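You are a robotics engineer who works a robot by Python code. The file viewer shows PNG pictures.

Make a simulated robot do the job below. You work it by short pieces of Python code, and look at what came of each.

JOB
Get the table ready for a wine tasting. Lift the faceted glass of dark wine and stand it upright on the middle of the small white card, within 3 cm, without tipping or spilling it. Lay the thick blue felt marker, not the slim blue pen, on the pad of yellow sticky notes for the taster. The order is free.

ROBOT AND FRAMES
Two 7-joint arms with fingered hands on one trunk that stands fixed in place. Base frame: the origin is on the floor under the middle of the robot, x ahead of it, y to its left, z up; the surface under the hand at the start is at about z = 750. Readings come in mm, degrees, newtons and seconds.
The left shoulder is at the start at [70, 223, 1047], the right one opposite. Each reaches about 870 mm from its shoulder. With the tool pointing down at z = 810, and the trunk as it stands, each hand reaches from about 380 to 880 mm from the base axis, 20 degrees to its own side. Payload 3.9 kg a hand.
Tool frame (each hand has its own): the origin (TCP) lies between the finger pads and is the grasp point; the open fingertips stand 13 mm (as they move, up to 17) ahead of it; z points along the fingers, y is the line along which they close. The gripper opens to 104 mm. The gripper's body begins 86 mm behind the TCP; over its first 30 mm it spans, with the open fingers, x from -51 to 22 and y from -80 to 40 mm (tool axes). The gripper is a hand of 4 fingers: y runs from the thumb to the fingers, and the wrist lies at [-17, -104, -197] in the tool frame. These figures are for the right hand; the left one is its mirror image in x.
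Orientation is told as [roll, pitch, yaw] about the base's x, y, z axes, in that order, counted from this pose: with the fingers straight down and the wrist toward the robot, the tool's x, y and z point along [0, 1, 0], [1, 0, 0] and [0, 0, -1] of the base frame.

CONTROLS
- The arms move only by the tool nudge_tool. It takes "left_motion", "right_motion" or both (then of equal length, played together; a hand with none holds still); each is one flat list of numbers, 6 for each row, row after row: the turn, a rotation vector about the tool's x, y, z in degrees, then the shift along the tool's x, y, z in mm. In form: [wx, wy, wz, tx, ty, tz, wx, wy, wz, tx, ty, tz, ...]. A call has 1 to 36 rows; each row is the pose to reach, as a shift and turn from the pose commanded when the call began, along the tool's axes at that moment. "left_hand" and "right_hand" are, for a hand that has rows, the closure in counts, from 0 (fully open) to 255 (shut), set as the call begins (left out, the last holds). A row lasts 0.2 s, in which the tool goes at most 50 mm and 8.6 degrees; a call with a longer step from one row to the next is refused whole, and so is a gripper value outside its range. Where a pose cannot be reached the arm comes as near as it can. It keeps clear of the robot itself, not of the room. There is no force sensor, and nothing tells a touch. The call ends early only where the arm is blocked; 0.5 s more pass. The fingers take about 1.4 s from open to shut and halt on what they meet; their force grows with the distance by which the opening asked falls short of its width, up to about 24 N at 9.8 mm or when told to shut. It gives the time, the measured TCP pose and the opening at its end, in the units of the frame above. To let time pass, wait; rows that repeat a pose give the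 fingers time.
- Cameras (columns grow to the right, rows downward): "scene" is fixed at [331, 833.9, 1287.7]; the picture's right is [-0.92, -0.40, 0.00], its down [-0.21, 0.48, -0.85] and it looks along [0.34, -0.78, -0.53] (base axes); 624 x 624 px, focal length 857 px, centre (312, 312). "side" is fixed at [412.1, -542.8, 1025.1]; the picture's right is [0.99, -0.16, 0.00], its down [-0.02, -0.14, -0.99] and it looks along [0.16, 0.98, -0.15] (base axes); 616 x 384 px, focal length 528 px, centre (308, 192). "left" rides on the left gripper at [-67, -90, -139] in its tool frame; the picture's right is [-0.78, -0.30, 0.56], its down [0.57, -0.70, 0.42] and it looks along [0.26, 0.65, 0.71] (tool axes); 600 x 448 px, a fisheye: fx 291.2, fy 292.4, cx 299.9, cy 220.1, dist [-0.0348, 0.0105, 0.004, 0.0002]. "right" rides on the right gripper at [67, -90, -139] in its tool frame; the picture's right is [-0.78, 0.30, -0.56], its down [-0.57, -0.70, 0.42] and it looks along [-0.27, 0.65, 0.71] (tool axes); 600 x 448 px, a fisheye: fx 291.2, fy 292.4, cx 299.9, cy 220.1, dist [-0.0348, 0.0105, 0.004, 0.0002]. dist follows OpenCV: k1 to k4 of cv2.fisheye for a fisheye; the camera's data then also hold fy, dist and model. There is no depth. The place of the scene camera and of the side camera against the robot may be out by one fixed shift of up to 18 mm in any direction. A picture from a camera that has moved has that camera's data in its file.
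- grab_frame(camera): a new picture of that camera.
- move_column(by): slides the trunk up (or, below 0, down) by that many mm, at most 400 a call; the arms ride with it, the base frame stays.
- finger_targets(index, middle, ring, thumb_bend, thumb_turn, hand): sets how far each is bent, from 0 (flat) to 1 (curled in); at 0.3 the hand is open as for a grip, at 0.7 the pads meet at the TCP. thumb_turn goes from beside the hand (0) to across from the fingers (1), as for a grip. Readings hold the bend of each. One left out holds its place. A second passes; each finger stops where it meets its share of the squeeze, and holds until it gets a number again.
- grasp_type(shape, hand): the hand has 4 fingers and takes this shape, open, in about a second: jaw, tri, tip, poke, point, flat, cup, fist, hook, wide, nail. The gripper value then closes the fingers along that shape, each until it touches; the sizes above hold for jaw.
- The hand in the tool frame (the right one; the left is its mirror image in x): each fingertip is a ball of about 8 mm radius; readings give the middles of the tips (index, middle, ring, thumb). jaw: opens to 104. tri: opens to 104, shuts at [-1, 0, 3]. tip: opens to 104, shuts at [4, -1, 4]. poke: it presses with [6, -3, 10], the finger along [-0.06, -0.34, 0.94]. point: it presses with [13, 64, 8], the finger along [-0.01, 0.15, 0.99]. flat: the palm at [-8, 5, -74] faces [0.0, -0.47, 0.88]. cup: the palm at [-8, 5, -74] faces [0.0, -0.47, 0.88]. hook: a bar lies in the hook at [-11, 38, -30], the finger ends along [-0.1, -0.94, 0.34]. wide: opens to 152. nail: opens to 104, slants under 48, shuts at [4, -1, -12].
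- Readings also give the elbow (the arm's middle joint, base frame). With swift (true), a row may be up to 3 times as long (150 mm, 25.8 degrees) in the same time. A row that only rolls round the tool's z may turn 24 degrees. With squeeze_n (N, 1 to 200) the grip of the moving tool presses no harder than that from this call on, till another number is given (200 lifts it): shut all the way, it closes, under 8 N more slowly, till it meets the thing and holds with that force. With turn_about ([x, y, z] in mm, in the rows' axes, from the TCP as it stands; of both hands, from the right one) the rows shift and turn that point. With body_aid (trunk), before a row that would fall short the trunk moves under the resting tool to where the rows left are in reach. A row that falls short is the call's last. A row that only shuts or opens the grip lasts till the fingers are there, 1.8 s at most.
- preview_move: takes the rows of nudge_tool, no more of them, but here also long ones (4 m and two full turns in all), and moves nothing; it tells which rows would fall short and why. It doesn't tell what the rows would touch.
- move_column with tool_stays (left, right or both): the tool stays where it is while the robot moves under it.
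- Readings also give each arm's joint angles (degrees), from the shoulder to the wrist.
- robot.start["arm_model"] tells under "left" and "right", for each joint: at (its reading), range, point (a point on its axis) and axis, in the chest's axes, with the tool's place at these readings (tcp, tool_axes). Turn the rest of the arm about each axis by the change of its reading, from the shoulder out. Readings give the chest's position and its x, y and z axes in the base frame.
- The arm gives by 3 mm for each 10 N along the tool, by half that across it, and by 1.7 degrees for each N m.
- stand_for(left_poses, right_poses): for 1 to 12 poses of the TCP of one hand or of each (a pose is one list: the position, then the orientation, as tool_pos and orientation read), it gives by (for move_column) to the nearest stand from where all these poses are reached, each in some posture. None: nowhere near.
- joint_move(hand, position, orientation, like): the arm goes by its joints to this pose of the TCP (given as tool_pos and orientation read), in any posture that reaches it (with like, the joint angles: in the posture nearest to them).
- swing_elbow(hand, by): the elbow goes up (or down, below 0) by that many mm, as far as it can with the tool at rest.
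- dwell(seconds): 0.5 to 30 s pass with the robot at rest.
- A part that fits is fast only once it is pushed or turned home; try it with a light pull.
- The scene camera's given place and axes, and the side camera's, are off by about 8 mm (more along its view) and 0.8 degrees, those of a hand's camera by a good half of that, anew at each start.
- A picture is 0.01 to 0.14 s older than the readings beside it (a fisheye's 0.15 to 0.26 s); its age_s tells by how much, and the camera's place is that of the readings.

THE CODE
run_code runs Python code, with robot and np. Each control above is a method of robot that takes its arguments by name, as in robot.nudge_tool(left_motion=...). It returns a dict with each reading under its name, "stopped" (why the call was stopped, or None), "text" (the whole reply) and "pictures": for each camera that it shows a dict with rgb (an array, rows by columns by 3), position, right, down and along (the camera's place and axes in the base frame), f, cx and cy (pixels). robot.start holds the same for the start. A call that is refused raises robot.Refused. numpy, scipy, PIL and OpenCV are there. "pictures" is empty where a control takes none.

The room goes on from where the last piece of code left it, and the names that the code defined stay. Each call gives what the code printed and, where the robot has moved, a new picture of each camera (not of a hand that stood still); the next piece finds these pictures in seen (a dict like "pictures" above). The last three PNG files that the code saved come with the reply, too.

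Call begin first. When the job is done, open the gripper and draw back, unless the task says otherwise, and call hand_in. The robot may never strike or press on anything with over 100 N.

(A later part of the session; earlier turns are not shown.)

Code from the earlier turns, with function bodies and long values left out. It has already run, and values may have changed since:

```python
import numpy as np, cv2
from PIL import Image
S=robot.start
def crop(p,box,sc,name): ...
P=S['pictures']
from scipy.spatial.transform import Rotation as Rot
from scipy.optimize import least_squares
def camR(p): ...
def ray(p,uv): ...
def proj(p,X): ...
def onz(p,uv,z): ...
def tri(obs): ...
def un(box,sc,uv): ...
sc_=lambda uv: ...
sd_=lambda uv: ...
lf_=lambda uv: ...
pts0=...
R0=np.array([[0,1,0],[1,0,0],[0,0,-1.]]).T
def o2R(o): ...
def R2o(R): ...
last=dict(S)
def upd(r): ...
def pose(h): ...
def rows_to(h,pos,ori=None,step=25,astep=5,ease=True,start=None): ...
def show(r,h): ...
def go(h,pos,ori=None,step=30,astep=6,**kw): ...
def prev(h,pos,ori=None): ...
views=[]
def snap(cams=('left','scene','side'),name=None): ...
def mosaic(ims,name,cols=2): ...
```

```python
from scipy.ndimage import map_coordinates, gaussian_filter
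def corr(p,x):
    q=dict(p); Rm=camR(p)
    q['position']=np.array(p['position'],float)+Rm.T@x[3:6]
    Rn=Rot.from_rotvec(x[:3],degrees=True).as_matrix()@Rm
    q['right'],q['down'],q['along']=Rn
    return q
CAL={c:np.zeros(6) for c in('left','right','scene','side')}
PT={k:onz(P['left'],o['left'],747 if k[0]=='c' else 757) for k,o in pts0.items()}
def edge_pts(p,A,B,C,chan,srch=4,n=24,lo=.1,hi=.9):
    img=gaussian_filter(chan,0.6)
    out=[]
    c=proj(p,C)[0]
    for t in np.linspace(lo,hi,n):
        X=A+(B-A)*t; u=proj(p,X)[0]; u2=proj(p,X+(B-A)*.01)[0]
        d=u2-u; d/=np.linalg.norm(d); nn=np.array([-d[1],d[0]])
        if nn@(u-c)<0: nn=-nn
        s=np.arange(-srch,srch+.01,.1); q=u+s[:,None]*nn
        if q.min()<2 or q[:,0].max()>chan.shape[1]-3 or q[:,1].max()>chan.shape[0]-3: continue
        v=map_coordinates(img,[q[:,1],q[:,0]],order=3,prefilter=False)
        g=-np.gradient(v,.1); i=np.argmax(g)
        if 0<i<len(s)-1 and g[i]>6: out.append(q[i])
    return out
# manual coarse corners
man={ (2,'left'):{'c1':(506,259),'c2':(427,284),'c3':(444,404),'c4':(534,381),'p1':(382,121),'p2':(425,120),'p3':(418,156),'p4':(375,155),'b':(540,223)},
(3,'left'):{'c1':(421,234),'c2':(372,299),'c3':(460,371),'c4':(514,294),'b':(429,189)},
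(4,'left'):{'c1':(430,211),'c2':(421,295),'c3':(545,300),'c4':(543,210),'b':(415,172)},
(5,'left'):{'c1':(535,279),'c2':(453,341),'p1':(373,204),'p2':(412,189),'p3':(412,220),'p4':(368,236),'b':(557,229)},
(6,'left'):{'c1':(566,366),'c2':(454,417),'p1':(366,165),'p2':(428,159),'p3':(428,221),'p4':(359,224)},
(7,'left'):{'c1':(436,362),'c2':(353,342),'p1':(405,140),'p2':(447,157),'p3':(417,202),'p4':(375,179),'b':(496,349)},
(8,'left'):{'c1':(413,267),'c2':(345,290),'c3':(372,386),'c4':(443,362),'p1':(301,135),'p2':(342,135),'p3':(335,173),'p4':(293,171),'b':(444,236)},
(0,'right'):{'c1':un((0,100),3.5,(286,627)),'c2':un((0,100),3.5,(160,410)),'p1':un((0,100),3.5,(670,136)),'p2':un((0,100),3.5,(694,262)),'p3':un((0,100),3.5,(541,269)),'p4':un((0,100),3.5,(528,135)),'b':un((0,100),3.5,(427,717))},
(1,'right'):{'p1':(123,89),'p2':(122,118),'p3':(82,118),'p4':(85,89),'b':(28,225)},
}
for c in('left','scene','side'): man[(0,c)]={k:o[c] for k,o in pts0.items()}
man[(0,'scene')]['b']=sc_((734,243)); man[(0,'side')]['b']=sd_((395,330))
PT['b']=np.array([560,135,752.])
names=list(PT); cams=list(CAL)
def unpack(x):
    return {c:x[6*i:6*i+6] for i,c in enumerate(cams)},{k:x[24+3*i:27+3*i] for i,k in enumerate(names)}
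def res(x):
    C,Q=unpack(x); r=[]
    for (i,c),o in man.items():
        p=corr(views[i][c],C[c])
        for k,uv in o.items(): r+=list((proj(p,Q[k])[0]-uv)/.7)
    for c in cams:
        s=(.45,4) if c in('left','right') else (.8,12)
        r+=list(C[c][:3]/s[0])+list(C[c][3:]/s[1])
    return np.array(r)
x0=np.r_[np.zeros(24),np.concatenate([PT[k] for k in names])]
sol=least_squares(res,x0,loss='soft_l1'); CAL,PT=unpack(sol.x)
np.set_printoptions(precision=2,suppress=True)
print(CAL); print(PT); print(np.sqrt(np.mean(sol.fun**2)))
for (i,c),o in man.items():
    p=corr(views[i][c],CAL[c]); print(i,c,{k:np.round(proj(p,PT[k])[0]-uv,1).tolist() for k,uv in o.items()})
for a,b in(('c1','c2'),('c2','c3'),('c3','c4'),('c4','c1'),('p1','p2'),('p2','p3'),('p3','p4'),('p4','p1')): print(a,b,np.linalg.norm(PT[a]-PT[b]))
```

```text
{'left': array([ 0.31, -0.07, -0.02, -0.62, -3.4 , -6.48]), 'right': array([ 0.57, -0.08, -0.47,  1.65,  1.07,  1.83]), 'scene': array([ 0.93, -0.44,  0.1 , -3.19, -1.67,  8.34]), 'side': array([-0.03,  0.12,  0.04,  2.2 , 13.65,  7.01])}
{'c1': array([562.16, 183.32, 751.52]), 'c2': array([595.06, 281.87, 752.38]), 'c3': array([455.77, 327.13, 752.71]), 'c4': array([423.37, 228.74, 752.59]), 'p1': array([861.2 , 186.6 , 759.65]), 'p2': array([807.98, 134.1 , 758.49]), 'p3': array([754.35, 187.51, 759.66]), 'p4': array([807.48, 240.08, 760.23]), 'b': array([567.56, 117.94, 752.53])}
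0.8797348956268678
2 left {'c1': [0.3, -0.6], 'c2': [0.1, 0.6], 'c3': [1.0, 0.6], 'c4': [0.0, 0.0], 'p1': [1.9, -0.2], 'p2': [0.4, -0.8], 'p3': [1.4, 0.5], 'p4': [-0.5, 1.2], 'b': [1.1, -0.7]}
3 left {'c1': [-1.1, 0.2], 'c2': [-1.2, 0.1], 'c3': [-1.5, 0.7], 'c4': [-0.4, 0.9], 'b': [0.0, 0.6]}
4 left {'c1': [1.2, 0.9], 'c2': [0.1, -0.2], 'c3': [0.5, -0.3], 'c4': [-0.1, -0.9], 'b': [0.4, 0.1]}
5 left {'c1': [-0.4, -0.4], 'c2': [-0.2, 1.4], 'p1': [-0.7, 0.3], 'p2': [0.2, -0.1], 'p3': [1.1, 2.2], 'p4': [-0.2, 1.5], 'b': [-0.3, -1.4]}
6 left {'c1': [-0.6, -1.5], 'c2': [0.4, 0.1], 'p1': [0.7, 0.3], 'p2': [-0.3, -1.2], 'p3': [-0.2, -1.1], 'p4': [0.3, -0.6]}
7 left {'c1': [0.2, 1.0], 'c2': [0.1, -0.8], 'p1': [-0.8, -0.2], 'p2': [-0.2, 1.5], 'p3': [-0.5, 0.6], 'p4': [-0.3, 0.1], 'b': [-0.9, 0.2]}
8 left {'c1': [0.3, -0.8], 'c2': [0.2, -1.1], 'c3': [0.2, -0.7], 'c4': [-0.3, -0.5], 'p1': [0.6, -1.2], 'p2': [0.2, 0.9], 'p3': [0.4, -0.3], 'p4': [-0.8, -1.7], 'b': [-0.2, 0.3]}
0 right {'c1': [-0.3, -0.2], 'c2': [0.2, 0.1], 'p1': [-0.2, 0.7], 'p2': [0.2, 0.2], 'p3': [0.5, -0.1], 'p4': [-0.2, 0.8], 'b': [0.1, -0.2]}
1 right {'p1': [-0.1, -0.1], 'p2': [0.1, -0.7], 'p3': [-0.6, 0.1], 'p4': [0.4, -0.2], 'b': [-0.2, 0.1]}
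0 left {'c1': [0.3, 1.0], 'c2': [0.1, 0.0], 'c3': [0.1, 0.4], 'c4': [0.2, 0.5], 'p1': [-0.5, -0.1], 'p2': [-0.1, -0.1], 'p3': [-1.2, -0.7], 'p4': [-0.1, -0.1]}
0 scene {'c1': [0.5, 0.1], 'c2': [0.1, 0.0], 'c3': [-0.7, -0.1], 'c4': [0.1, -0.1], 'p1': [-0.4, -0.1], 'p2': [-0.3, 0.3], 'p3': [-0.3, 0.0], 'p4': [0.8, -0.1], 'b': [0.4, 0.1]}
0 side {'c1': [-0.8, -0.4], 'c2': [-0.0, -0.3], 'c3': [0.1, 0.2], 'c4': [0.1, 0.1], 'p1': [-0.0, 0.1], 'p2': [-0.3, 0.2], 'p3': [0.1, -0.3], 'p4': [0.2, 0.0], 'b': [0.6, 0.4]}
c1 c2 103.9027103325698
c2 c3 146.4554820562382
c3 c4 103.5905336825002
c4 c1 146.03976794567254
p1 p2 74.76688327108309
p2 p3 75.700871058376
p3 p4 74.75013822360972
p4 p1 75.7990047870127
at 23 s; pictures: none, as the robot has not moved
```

```python
def refine(i,c,keys,chanf):
    p=corr(views[i][c],CAL[c]); rgb=p['rgb'].astype(float); ch=chanf(rgb)
    Cn=np.mean([PT[k] for k in keys],0); out=[]
    for a,b in zip(keys,keys[1:]+keys[:1]):
        if a in man[(i,c)] or b in man[(i,c)]:
            lo,hi=.08,.92
            if a not in man[(i,c)]: lo=.6
            if b not in man[(i,c)]: hi=.4
            for q in edge_pts(p,PT[a],PT[b],Cn,ch,3,16,lo,hi): out.append((a,b,q))
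    return out
E={}
for (i,c) in man:
    E[(i,c)]=refine(i,c,['c1','c2','c3','c4'],lambda r:r[...,2])+refine(i,c,['p1','p2','p3','p4'],lambda r:r[...,1])
vk=list(man)
def res2(x,detail=False):
    C,Q=unpack(x); r=[]; off=x[24+3*len(names):].reshape(-1,6); D={}
    for j,(i,c) in enumerate(vk):
        p=corr(corr(views[i][c],C[c]),off[j])
        es=E[(i,c)]
        if es:
            if (i,c) not in RAYS: RAYS[(i,c)]=np.array([camR(views[i][c])@ray(views[i][c],q)[1] for a,b,q in es])
            d=RAYS[(i,c)]@camR(p)
            A=np.array([Q[a] for a,b,q in es])-p['position']; B=np.array([Q[b] for a,b,q in es])-p['position']
            n=np.cross(A,B); n/=np.linalg.norm(n,axis=1)[:,None]
            e=(n*d).sum(1)*p['f']; D[(i,c)]=e
            r+=list(e/.7)
        for k,uv in man[(i,c)].items(): r+=list((proj(p,Q[k])[0]-uv)/1.5)
        s=(.08,.4) if c in('left','right') else (.001,.01)
        r+=list(off[j,:3]/s[0])+list(off[j,3:]/s[1])
    for c in cams:
        s=(.35,4) if c in('left','right') else (.6,10)
        r+=list(C[c][:3]/s[0])+list(C[c][3:]/s[1])
    for k in('c2','c3','c4'): r.append((Q[k][2]-Q['c1'][2])/.2)
    for k in('p2','p3','p4'): r.append((Q[k][2]-Q['p1'][2])/.2)
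    return D if detail else np.array(r)
RAYS={}
x1=np.r_[sol.x,np.zeros(6*len(vk))]
sol2=least_squares(res2,x1,loss='soft_l1',max_nfev=25); CAL,PT=unpack(sol2.x)
print(CAL); print(PT)
print({k:(len(e),round(float(np.std(e)),2)) for k,e in res2(sol2.x,True).items()})
print(sol2.x[24+3*len(names):].reshape(-1,6))
for a,b in(('c1','c2'),('c2','c3'),('c3','c4'),('c4','c1'),('p1','p2'),('p2','p3'),('p3','p4'),('p4','p1')): print(a,b,np.linalg.norm(PT[a]-PT[b]))
cov=np.linalg.inv(sol2.jac.T@sol2.jac); print(np.sqrt(np.diag(cov))[:24+9])
```

```text
{'left': array([ 0.37, -0.2 ,  0.33, -1.18, -2.09, -5.34]), 'right': array([ 0.49, -0.11, -0.19, -0.5 , -0.53,  3.93]), 'scene': array([ 0.37, -0.58,  0.51, -6.35,  7.4 ,  7.01]), 'side': array([ 0.25,  0.43,  0.33,  6.28, 11.35, 10.43])}
{'c1': array([563.58, 183.2 , 751.61]), 'c2': array([595.59, 282.46, 751.63]), 'c3': array([455.32, 327.63, 751.66]), 'c4': array([423.03, 228.13, 751.57]), 'p1': array([861.05, 188.5 , 759.49]), 'p2': array([807.32, 135.43, 759.47]), 'p3': array([754.02, 189.  , 759.47]), 'p4': array([807.99, 242.24, 759.51]), 'b': array([568.09, 118.28, 752.21])}
{(2, 'left'): (128, 0.1), (3, 'left'): (64, 0.07), (4, 'left'): (64, 0.16), (5, 'left'): (112, 0.12), (6, 'left'): (89, 0.14), (7, 'left'): (106, 0.42), (8, 'left'): (128, 0.14), (0, 'right'): (109, 0.37), (1, 'right'): (64, 0.11), (0, 'left'): (128, 0.1), (0, 'scene'): (128, 0.09), (0, 'side'): (125, 0.39)}
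[[ 0.   -0.06  0.07  0.2  -0.01 -0.35]
 [ 0.05  0.08 -0.06 -0.26  0.34  0.16]
 [ 0.01 -0.05 -0.    0.3   0.04  0.05]
 [ 0.09 -0.02  0.03 -0.   -0.16  0.16]
 [-0.04 -0.02  0.05  0.08 -0.45 -0.1 ]
 [ 0.01  0.04 -0.05 -0.14  0.09  0.22]
 [-0.11  0.05 -0.03 -0.11 -0.16  0.14]
 [ 0.04 -0.    0.01 -0.04  0.06  0.06]
 [-0.02 -0.   -0.02  0.04 -0.07 -0.03]
 [-0.   -0.01  0.   -0.05  0.24 -0.7 ]
 [ 0.   -0.    0.   -0.    0.    0.  ]
 [ 0.    0.    0.    0.    0.    0.  ]]
c1 c2 104.29610201000948
c2 c3 147.36741115388114
c3 c4 104.60787973248824
c4 c1 147.55206443825242
p1 p2 75.52155139124714
p2 p3 75.56928445440619
p3 p4 75.8092742676986
p4 p1 75.52086971401832
[0.12 0.13 0.14 1.15 0.99 1.08 0.21 0.22 0.21 1.89 2.11 1.61 0.2  0.19
 0.14 2.85 3.26 2.31 0.22 0.3  0.11 4.44 3.4  2.66 0.61 0.71 1.47 0.57
 0.63 1.47 0.72 0.77 1.48]
at 23 s; pictures: none, as the robot has not moved
```

```python
def cp(i,c): return corr(views[i][c],CAL[c])
def circ(c,r,z,n=72):
    t=np.linspace(0,2*np.pi,n,endpoint=False); return np.stack([c[0]+r*np.cos(t),c[1]+r*np.sin(t),np.full(n,z)],1)
def ov(p,sets,center,half=70,sc=4):
    u=proj(p,center)[0]; x0=int(u[0]-half); y0=int(u[1]-half)
    im=np.array(Image.fromarray(p['rgb']).crop((x0,y0,x0+2*half,y0+2*half)).resize((int(2*half*sc),int(2*half*sc)),Image.BICUBIC))
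    cols=[(255,0,0),(0,255,0),(0,255,255),(255,0,255),(255,255,0)]
    for j,X in enumerate(sets):
        for q in proj(p,X):
            cv2.circle(im,(int(round((q[0]-x0+.5)*sc-.5)),int(round((q[1]-y0+.5)*sc-.5))),1,cols[j%5],-1)
    return im
GV=[(0,'left'),(3,'left'),(4,'left'),(8,'left'),(0,'right'),(3,'scene'),(0,'side')]
G={k:gaussian_filter(views[k[0]][k[1]]['rgb'].astype(float).mean(2),.7) for k in GV}
def score(x):
    s=0
    for k in GV[:6]:
        q=proj(cp(*k),circ(x[:2],x[2],x[3],90)); s+=map_coordinates(G[k],[q[:,1],q[:,0]],order=1).mean()
    return s
from scipy.optimize import minimize, differential_evolution
de=differential_evolution(score,[(485,505),(138,158),(37,46),(830,850)],seed=1,maxiter=40,tol=1e-4)
print(de.x,de.fun); gl=de.x
mosaic([ov(cp(*k),[circ(gl[:2],gl[2],gl[3],36),circ(gl[:2],28,750.5,24)],[gl[0],gl[1],800],half=60 if k[1]!='scene' else 60,sc=4) for k in GV if k!=(8,'left')],'a.png',3)
```

```text
[496.62 146.9   40.34 839.39] 408.663546427383
at 23 s; pictures: a.png
```

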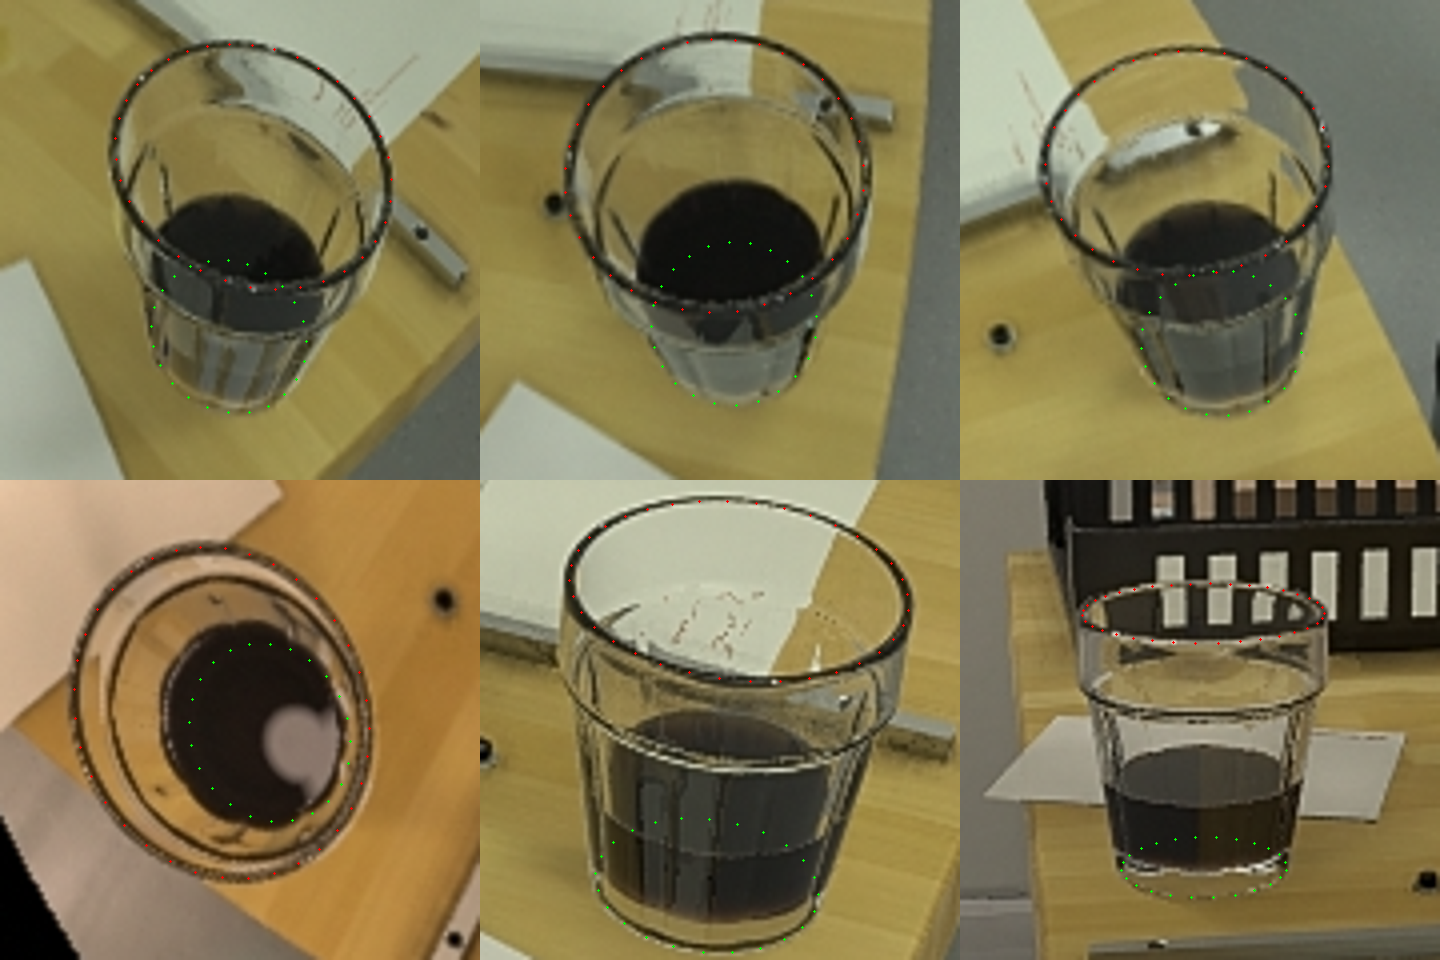

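```python
go('right',[500,-160,950],[0,0,-12])
def grip(h,val,n=1,**kw):
    r=robot.nudge_tool(**{h+'_motion':[0.]*6*n,h+'_hand':int(val)},**kw); upd(r)
    print('t',r['time'],'val',val,'w',r[h+'_width'],'bend',r[h+'_bend'],'tips',r[h+'_fingertips'],r['stopped']); return r
def toolgrid(h,p,x=0):
    p0,Rm=pose(h)
    sets=[np.array([p0+Rm@np.array(t) for t in last[h+'_fingertips']])]
    sets.append(np.array([p0+Rm@np.array([x,s*42,z]) for s in(-1,1) for z in range(-60,11,10)]))
    return ov(p,sets,p0+Rm@np.array([0,0,-35]),half=110,sc=3)
ims=[]
for val in(0,45,70):
    grip('right',val,3)
    p=corr(robot.grab_frame(camera='side')['pictures']['side'],CAL['side'])
    ims.append(toolgrid('right',p))
grip('right',0,2)
r=upd(robot.grasp_type(shape='tri',hand='right')); print(r['right_fingertips'],r['right_bend'])
grip('right',45,3)
p=corr(robot.grab_frame(camera='side')['pictures']['side'],CAL['side'])
ims.append(toolgrid('right',p))
mosaic(ims,'a.png',2)
```

```text
t 24.5 stop None right [500.5, -162.3, 949.6] [-0.1, -0.1, -11.8] w 103.5 J [75.2, 80.3, -51.9, 120.8, -108.4, 87.4, -110.8] elb [242.3, -460.8, 1113.1]
t 25.2 val 0 w 103.5 bend [0.3, 0.3, 0.3, 0.3, 0.98] tips [[11.8, 59.5, 2.5], [-11.6, 59.9, 4.1], [-35.0, 59.9, -0.2], [-0.5, -59.7, 0.9]] None
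t 26.6 val 45 w 84.9 bend [0.37, 0.37, 0.37, 0.37, 0.98] tips [[10.8, 49.5, 3.4], [-10.8, 51.4, 4.3], [-33.9, 50.7, -0.4], [0.1, -50.8, 3.2]] None
t 27.6 val 70 w 76.3 bend [0.41, 0.41, 0.41, 0.4, 0.99] tips [[10.8, 45.0, 3.7], [-11.4, 45.9, 4.5], [-34.8, 46.2, 0.4], [0.5, -46.1, 3.5]] None
t 28.6 val 0 w 103.9 bend [0.3, 0.3, 0.3, 0.3, 0.98] tips [[12.1, 59.0, 2.9], [-10.5, 59.9, 3.8], [-35.0, 59.9, 0.7], [-0.2, -60.5, 0.6]] None
[[12.1, 59.0, 2.9], [-10.5, 59.9, 3.8], [-29.9, -8.9, -49.8], [-0.2, -60.5, 0.6]] [0.3, 0.3, 0.93, 0.3, 0.98]
t 31.6 val 45 w 85.8 bend [0.37, 0.37, 0.95, 0.37, 0.98] tips [[11.1, 49.9, 3.1], [-10.9, 51.6, 4.3], [-29.3, -6.8, -54.0], [-0.4, -51.8, 3.4]] None
at 32 s; pictures: scene, right, side, a.png
```

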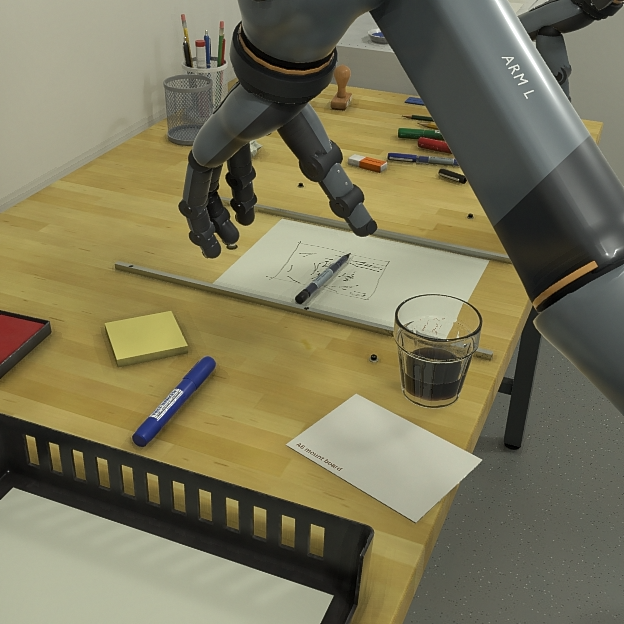

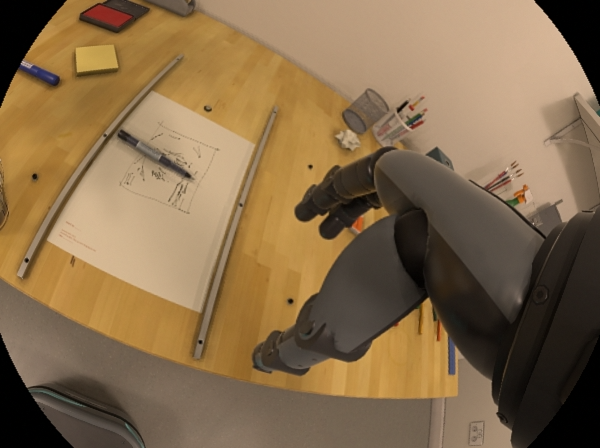

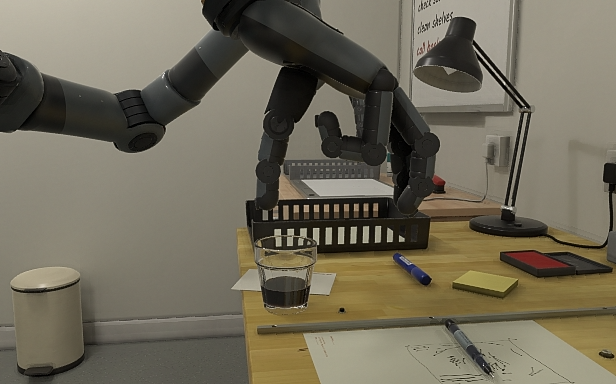

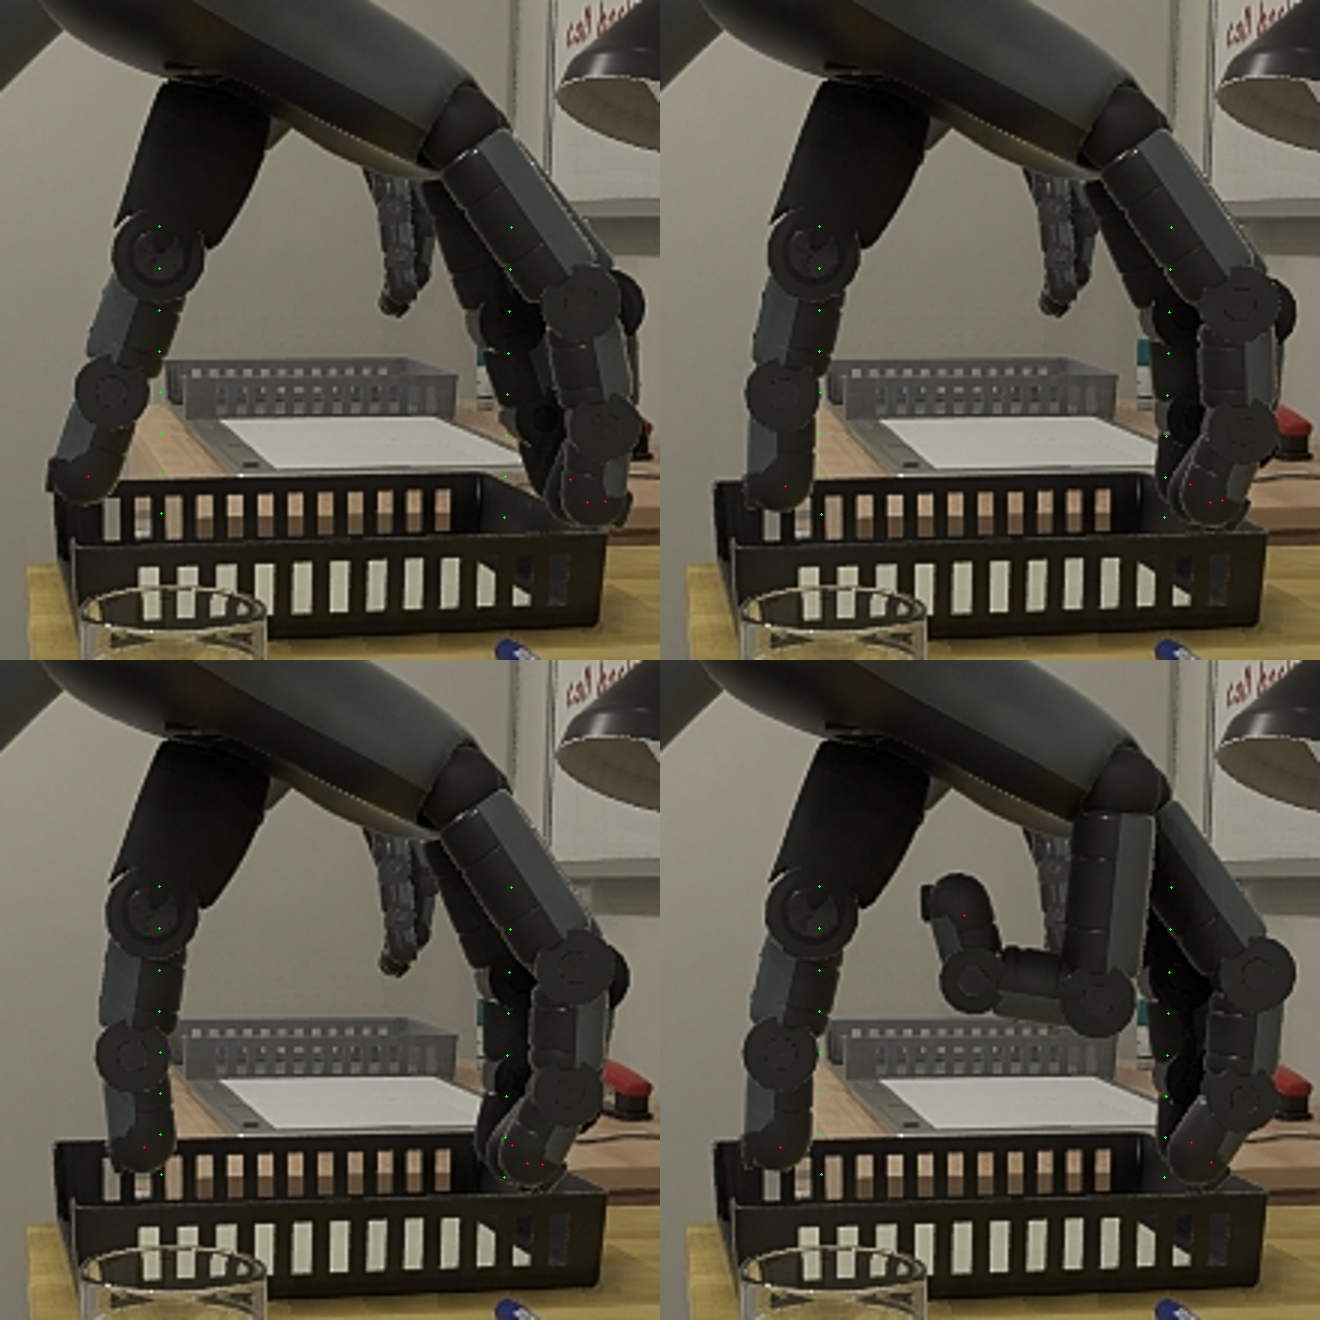

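```python
grip('right',0,1)
upd(robot.grasp_type(shape='jaw',hand='right'))
go('right',[540,-220,1010],[0,0,0])
def bluemask(rgb):
    r=rgb.astype(float); return (r[...,2]-0.5*(r[...,0]+r[...,1]))
MV=[(0,'left'),(2,'left'),(5,'left'),(7,'left'),(8,'left'),(0,'right'),(0,'scene'),(0,'side')]
A_=tri([(cp(0,'scene'),sc_((148,450))),(cp(0,'left'),lf_((92,503))),(cp(0,'right'),un((0,100),3.5,(263,138)))])
B_=tri([(cp(0,'scene'),sc_((325,252))),(cp(0,'left'),lf_((347,318))),(cp(0,'right'),un((0,100),3.5,(467,298)))])
print(A_,B_)
A=A_[0];B=B_[0]
def cylpts(A,B,r,n=12):
    d=(B-A)/np.linalg.norm(B-A); e=np.cross(d,[0,0,1]); e/=np.linalg.norm(e); f=np.cross(e,d)
    t=np.linspace(0,2*np.pi,n,endpoint=False); c=r*(np.cos(t)[:,None]*e+np.sin(t)[:,None]*f)
    return [A+c,B+c,(A+B)/2+c]
mosaic([ov(cp(*k),cylpts(A,B,9),(A+B)/2,half=65,sc=4) for k in [(6,'left'),(5,'left'),(7,'left'),(0,'right'),(0,'scene'),(0,'side')]],'a.png',3)
print((A+B)/2,np.linalg.norm(A-B),np.degrees(np.arctan2(*(B-A)[[0,1]]*[1,-1])))
```

```text
t 36.7 val 0 w 95.2 bend [0.31, 0.3, 0.95, 0.36, 0.98] tips [[12.3, 58.1, 3.2], [-11.3, 60.0, 4.2], [-29.3, -6.8, -54.0], [0.4, -60.1, 1.5]] None
t 39.2 stop None right [539.2, -219.3, 1011.7] [0.1, 0.3, -0.4] w 95.1 J [73.5, 87.8, -47.0, 108.2, -96.4, 78.9, -139.0] elb [208.8, -476.5, 1127.5]
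(array([717.16, 339.3 , 758.97]), [[0.1, -0.6], [-0.2, 0.4], [0.2, 0.2]]) (array([718.08, 205.28, 759.98]), [[-0.1, 0.5], [-0.4, -0.7], [-0.3, 0.7]])
[717.62 272.29 759.47] 134.03154319678836 0.39066919185405513
at 39 s; pictures: scene, right, side, a.png
```

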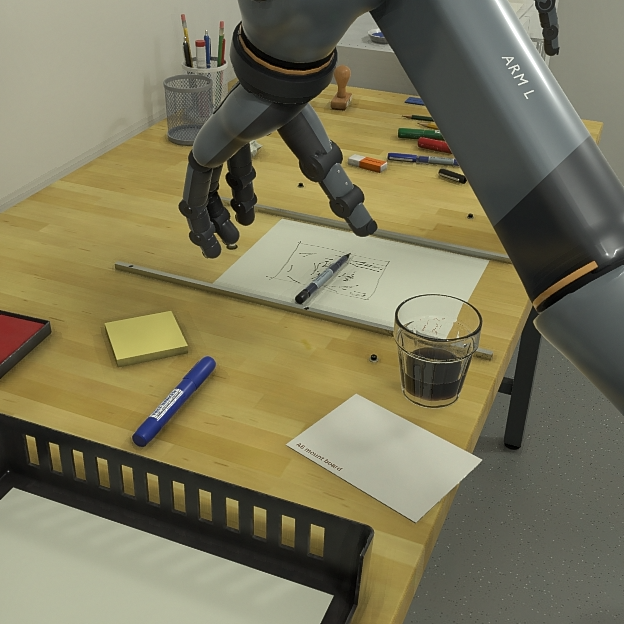

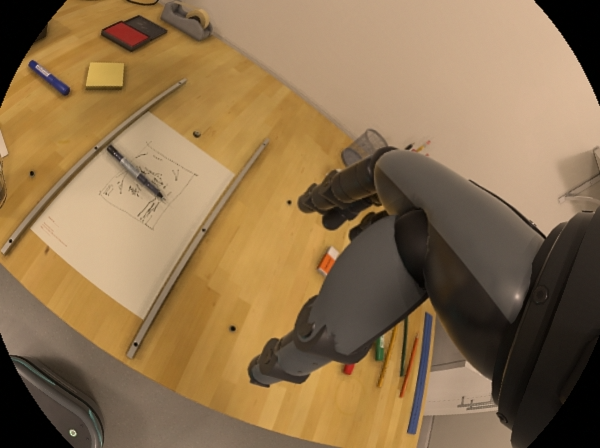

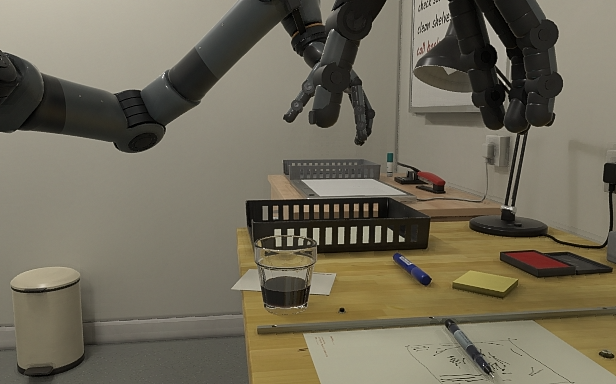

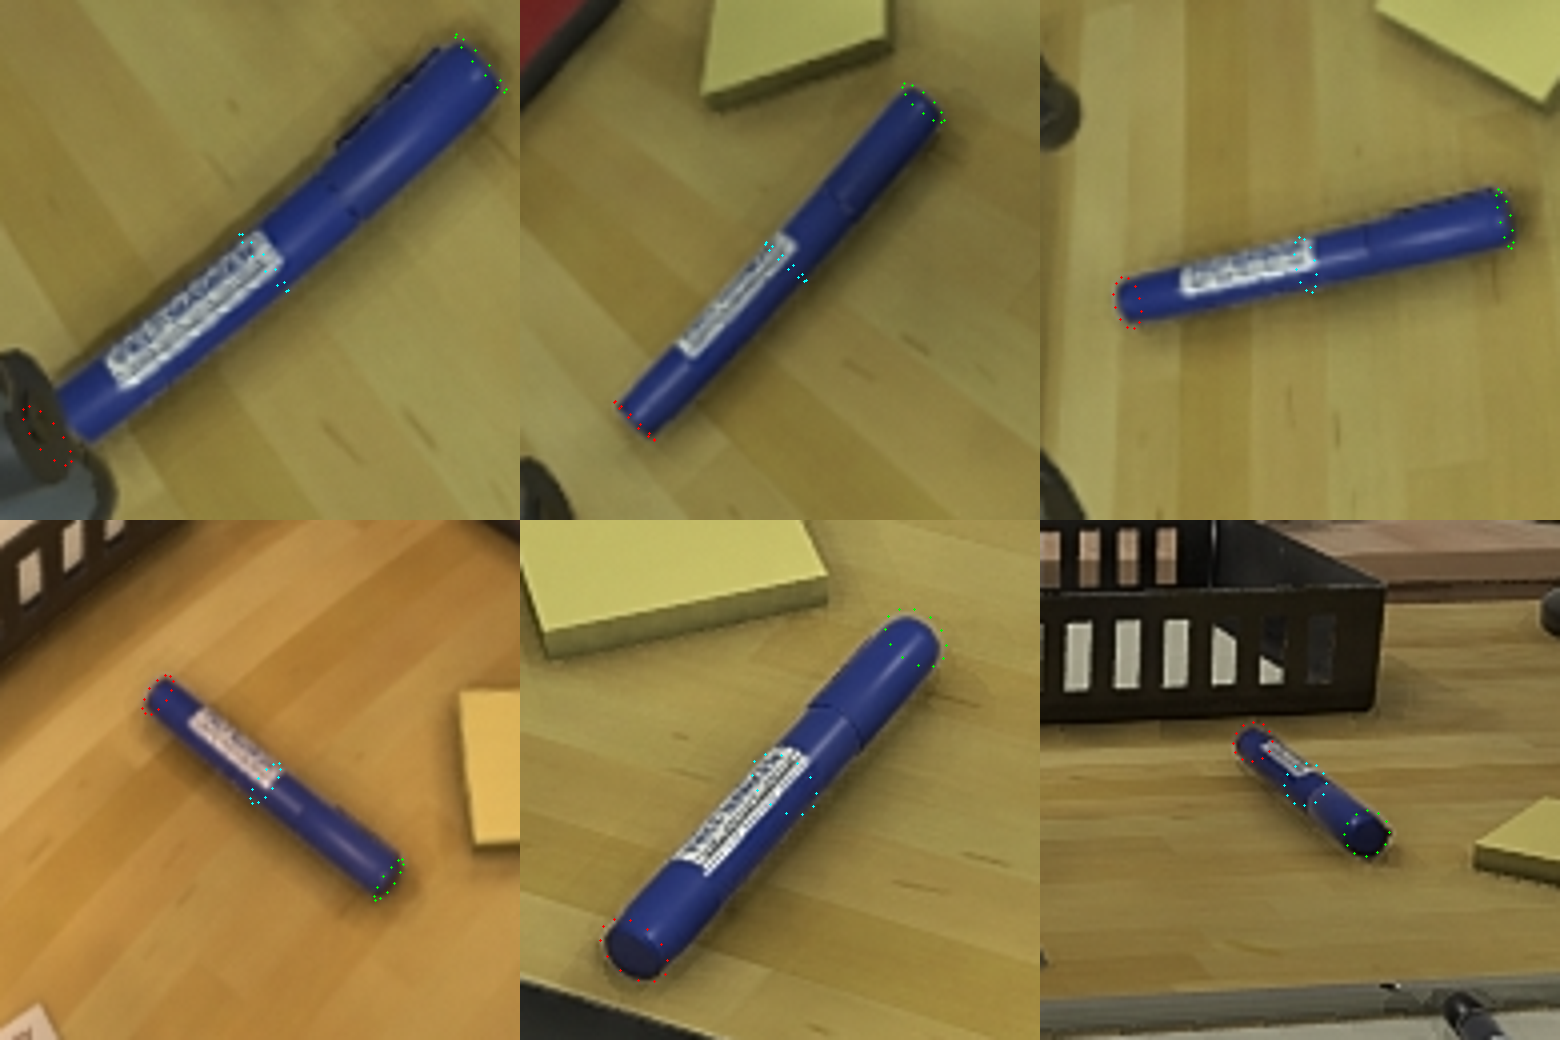

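```python
prev('left',[718,271,860],[0,0,0]); prev('left',[718,271,763],[0,0,0]); prev('left',[808,188,772],[0,0,0])
go('left',[718,271,870],[0,0,0.4])
r=upd(robot.grasp_type(shape='tri',hand='left')); print(r['left_fingertips'],r['left_bend'])
grip('left',212,5)
v=snap()
ims=[ov(corr(v[c],CAL[c]),[np.array([pose('left')[0]+pose('left')[1]@np.array(t) for t in last['left_fingertips']])],pose('left')[0],half=60,sc=4) for c in('left','scene','side')]
grip('left',150,4)
v=snap()
ims+=[ov(corr(v[c],CAL[c]),[np.array([pose('left')[0]+pose('left')[1]@np.array(t) for t in last['left_fingertips']])],pose('left')[0],half=60,sc=4) for c in('left','scene','side')]
mosaic(ims,'a.png',3)
```

```text
[718, 271, 860] [0, 0, 0] every row is in reach
left fingertips at the last pose, as now bent (base frame): [[777.0, 259.0, 857.0], [778.0, 282.0, 856.0], [778.0, 306.0, 860.0], [658.0, 271.0, 859.0]]
[718, 271, 763] [0, 0, 0] every row is in reach
left fingertips at the last pose, as now bent (base frame): [[777.0, 259.0, 760.0], [778.0, 282.0, 759.0], [778.0, 306.0, 763.0], [658.0, 271.0, 762.0]]
[808, 188, 772] [0, 0, 0] every row is in reach
left fingertips at the last pose, as now bent (base frame): [[867.0, 176.0, 769.0], [868.0, 199.0, 768.0], [868.0, 223.0, 772.0], [748.0, 188.0, 771.0]]
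t 44.1 stop None left [718.1, 270.1, 868.0] [-0.2, 0.0, 0.3] w 103.7 J [50.1, 48.8, -31.9, 86.5, 46.1, -76.0, 33.5] elb [299.9, 392.5, 959.6]
[[-11.7, 59.4, 2.6], [10.9, 60.4, 4.1], [30.2, -7.0, -51.7], [0.7, -60.1, 0.7]] [0.3, 0.3, 0.93, 0.3, 0.98]
t 48.0 val 212 w 18.0 bend [0.64, 0.63, 0.95, 0.63, 1.0] tips [[-7.7, 15.9, 3.5], [11.1, 17.7, 3.1], [29.9, -6.4, -53.9], [0.8, -17.0, 2.9]] None
t 51.0 val 150 w 42.1 bend [0.54, 0.53, 0.95, 0.53, 1.0] tips [[-9.0, 29.3, 4.1], [10.9, 29.0, 3.9], [29.9, -6.4, -53.9], [0.3, -30.1, 3.0]] None
at 52 s; pictures: scene, left, side, a.png
```

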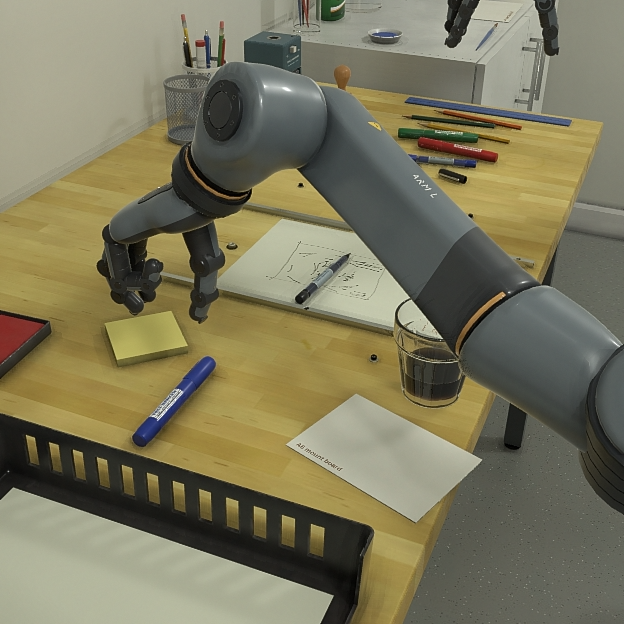

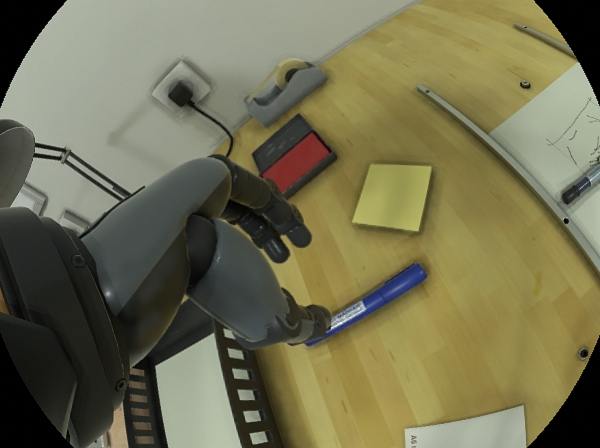

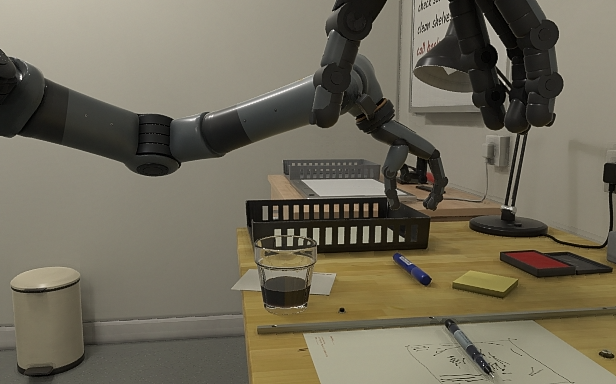

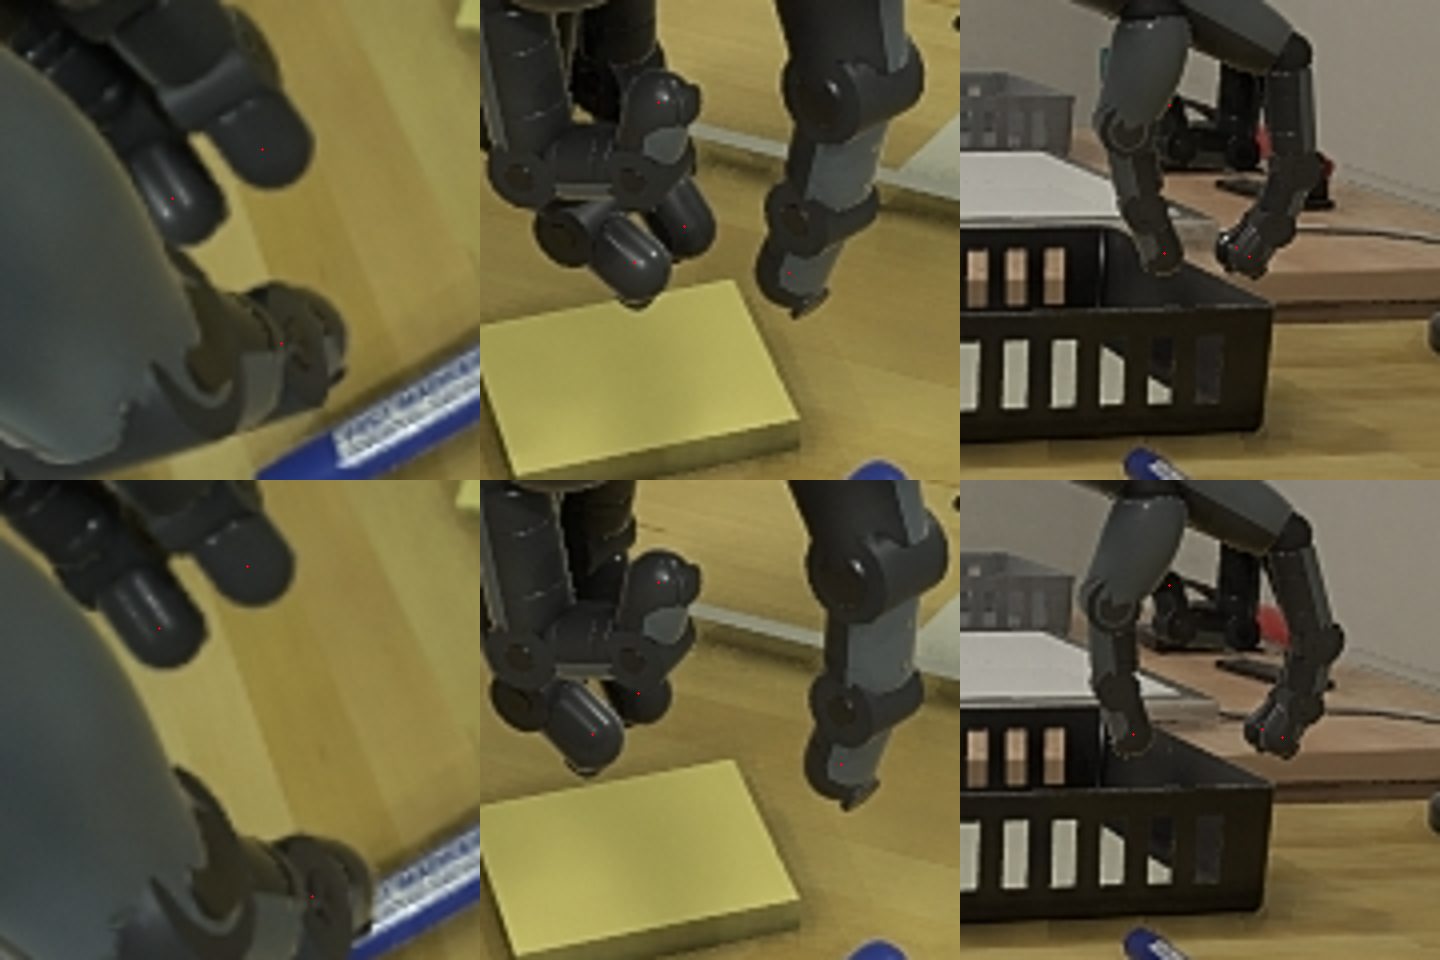

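```python
go('left',[717.6,270.5,800],[0,0,0.4],step=20)
go('left',[717.6,270.5,782],[0,0,0.4],step=8)
def look(center=None,sets=None,half=60,sc=4,cams=('left','scene','side'),name='a.png',h='left'):
    v=snap(cams); p0,Rm=pose(h)
    tips=np.array([p0+Rm@np.array(t) for t in last[h+'_fingertips']])
    print('pose',last[h+'_tool_pos'],last[h+'_orientation'],'w',last[h+'_width'],'tips',np.round(tips,1).tolist())
    mosaic([ov(corr(v[c],CAL[c]),[tips]+(sets or []),p0 if center is None else center,half=half*(1.6 if c=='left' else 1 if c=='scene' else .8).__float__().__round__(1).__mul__(1).__float__().__int__() if False else int(half*{'left':2,'right':1,'scene':1.25,'side':1}[c]),sc=sc/{'left':2,'right':1,'scene':1.25,'side':1}[c]) for c in cams],name,3)
    return v
v=look(sets=cylpts(A,B,9),half=64,sc=4)
```

```text
t 55.9 stop None left [717.5, 271.9, 801.5] [0.1, -0.1, 0.5] w 42.1 J [44.5, 46.7, -34.2, 85.0, 41.4, -69.2, 34.2] elb [283.5, 392.1, 926.3]
t 57.2 stop None left [717.7, 269.8, 782.3] [0.2, -0.1, 0.2] w 42.1 J [43.4, 45.7, -35.0, 84.0, 40.1, -67.2, 34.5] elb [282.1, 392.3, 921.8]
pose [717.6, 269.8, 782.2] [0.2, -0.1, 0.2] w 42.1 tips [[746.9, 260.9, 778.1], [746.6, 280.8, 778.4], [711.0, 299.5, 836.2], [687.5, 270.0, 779.1]]
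at 58 s; pictures: scene, left, side, a.png
```

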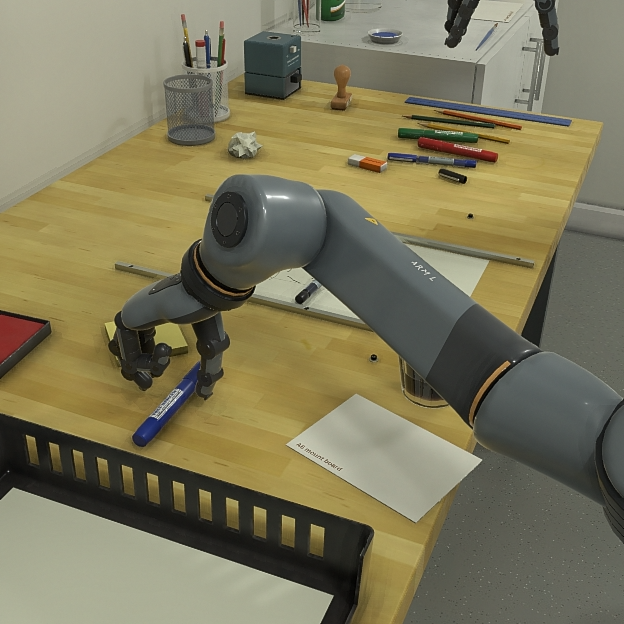

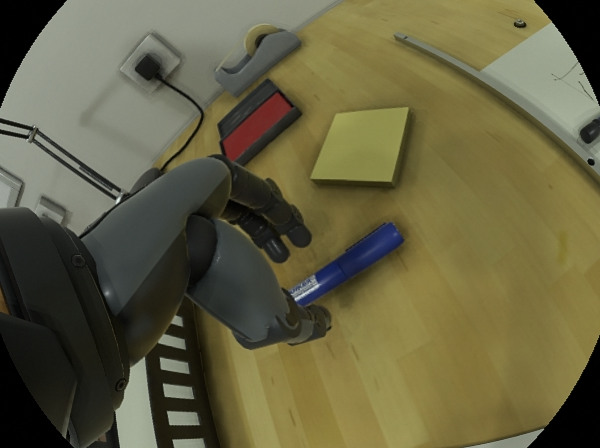

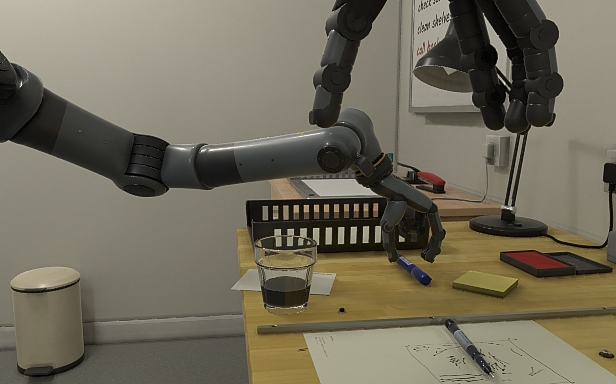

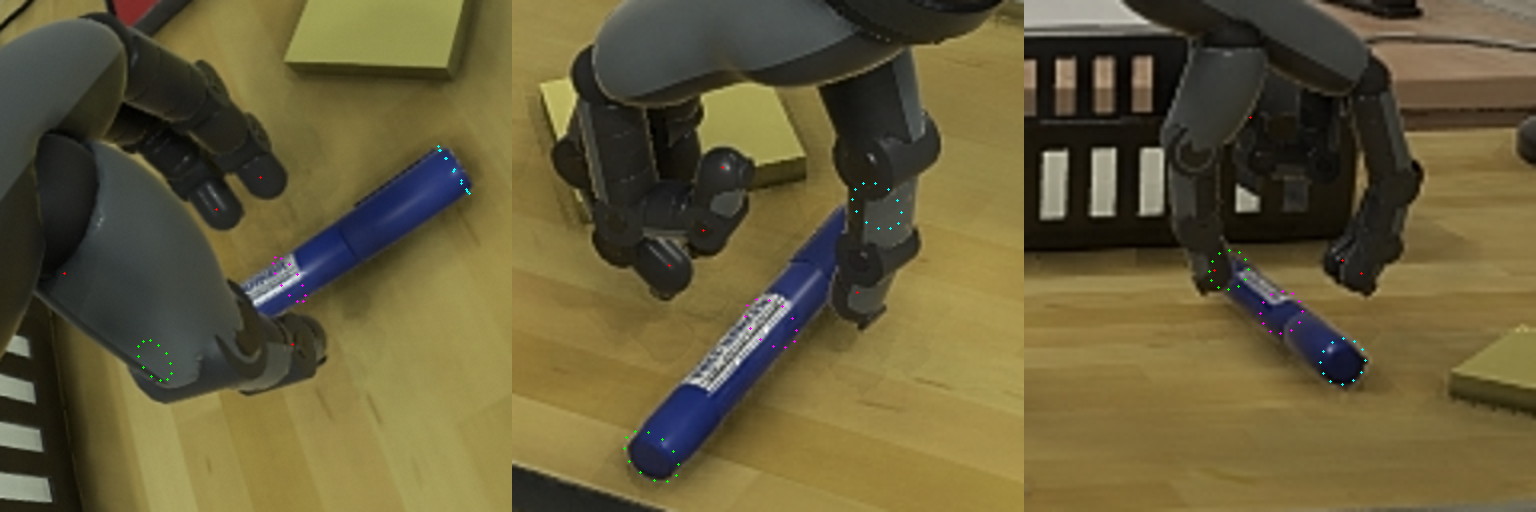

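```python
def rel(h,d,w=(0,0,0),n=None,step=8,**kw):
    p0,Rm=pose(h); dt=Rm.T@np.array(d,float); wt=Rm.T@np.array(w,float)
    if n is None: n=int(max(1,np.ceil(1.57*np.linalg.norm(d)/step),np.ceil(np.linalg.norm(w)/2)))
    s=(1-np.cos(np.pi*np.arange(1,n+1)/n))/2
    r=robot.nudge_tool(**{h+'_motion':[float(x) for t in s for x in np.r_[wt*t,dt*t]]},**kw); upd(r)
    print('t',r['time'],r['stopped'],r[h+'_tool_pos'],r[h+'_orientation'],'w',r[h+'_width'],'d',np.round(pose(h)[0]-p0,1),r[h+'_fingertips']); return r
rel('left',[0,0,-11])
rel('left',[0,0,-3])
rel('left',[0,0,-2])
v=look(sets=[],half=40,sc=6.4)
```

```text
t 61.3 None [718.2, 270.2, 770.7] [0.2, -0.1, 0.2] w 42.1 d [  0.6   0.4 -11.5] [[-9.0, 29.3, 4.1], [10.9, 29.0, 3.9], [29.9, -6.4, -53.9], [0.3, -30.1, 3.0]]
t 62.0 None [717.3, 270.8, 767.8] [0.2, -0.1, 0.2] w 42.1 d [-0.9  0.6 -2.9] [[-9.0, 29.3, 4.1], [10.9, 29.0, 3.9], [29.9, -6.4, -53.9], [0.3, -30.1, 3.0]]
t 62.7 None [717.3, 271.3, 766.1] [0.2, -0.1, 0.2] w 42.1 d [ 0.   0.5 -1.7] [[-9.0, 29.3, 4.1], [10.9, 29.0, 3.9], [29.9, -6.4, -53.9], [0.3, -30.1, 3.0]]
pose [717.3, 271.3, 766.1] [0.2, -0.1, 0.2] w 42.1 tips [[746.6, 262.4, 762.0], [746.3, 282.3, 762.3], [710.7, 301.0, 820.1], [687.2, 271.5, 763.0]]
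at 64 s; pictures: scene, left, side, a.png
```

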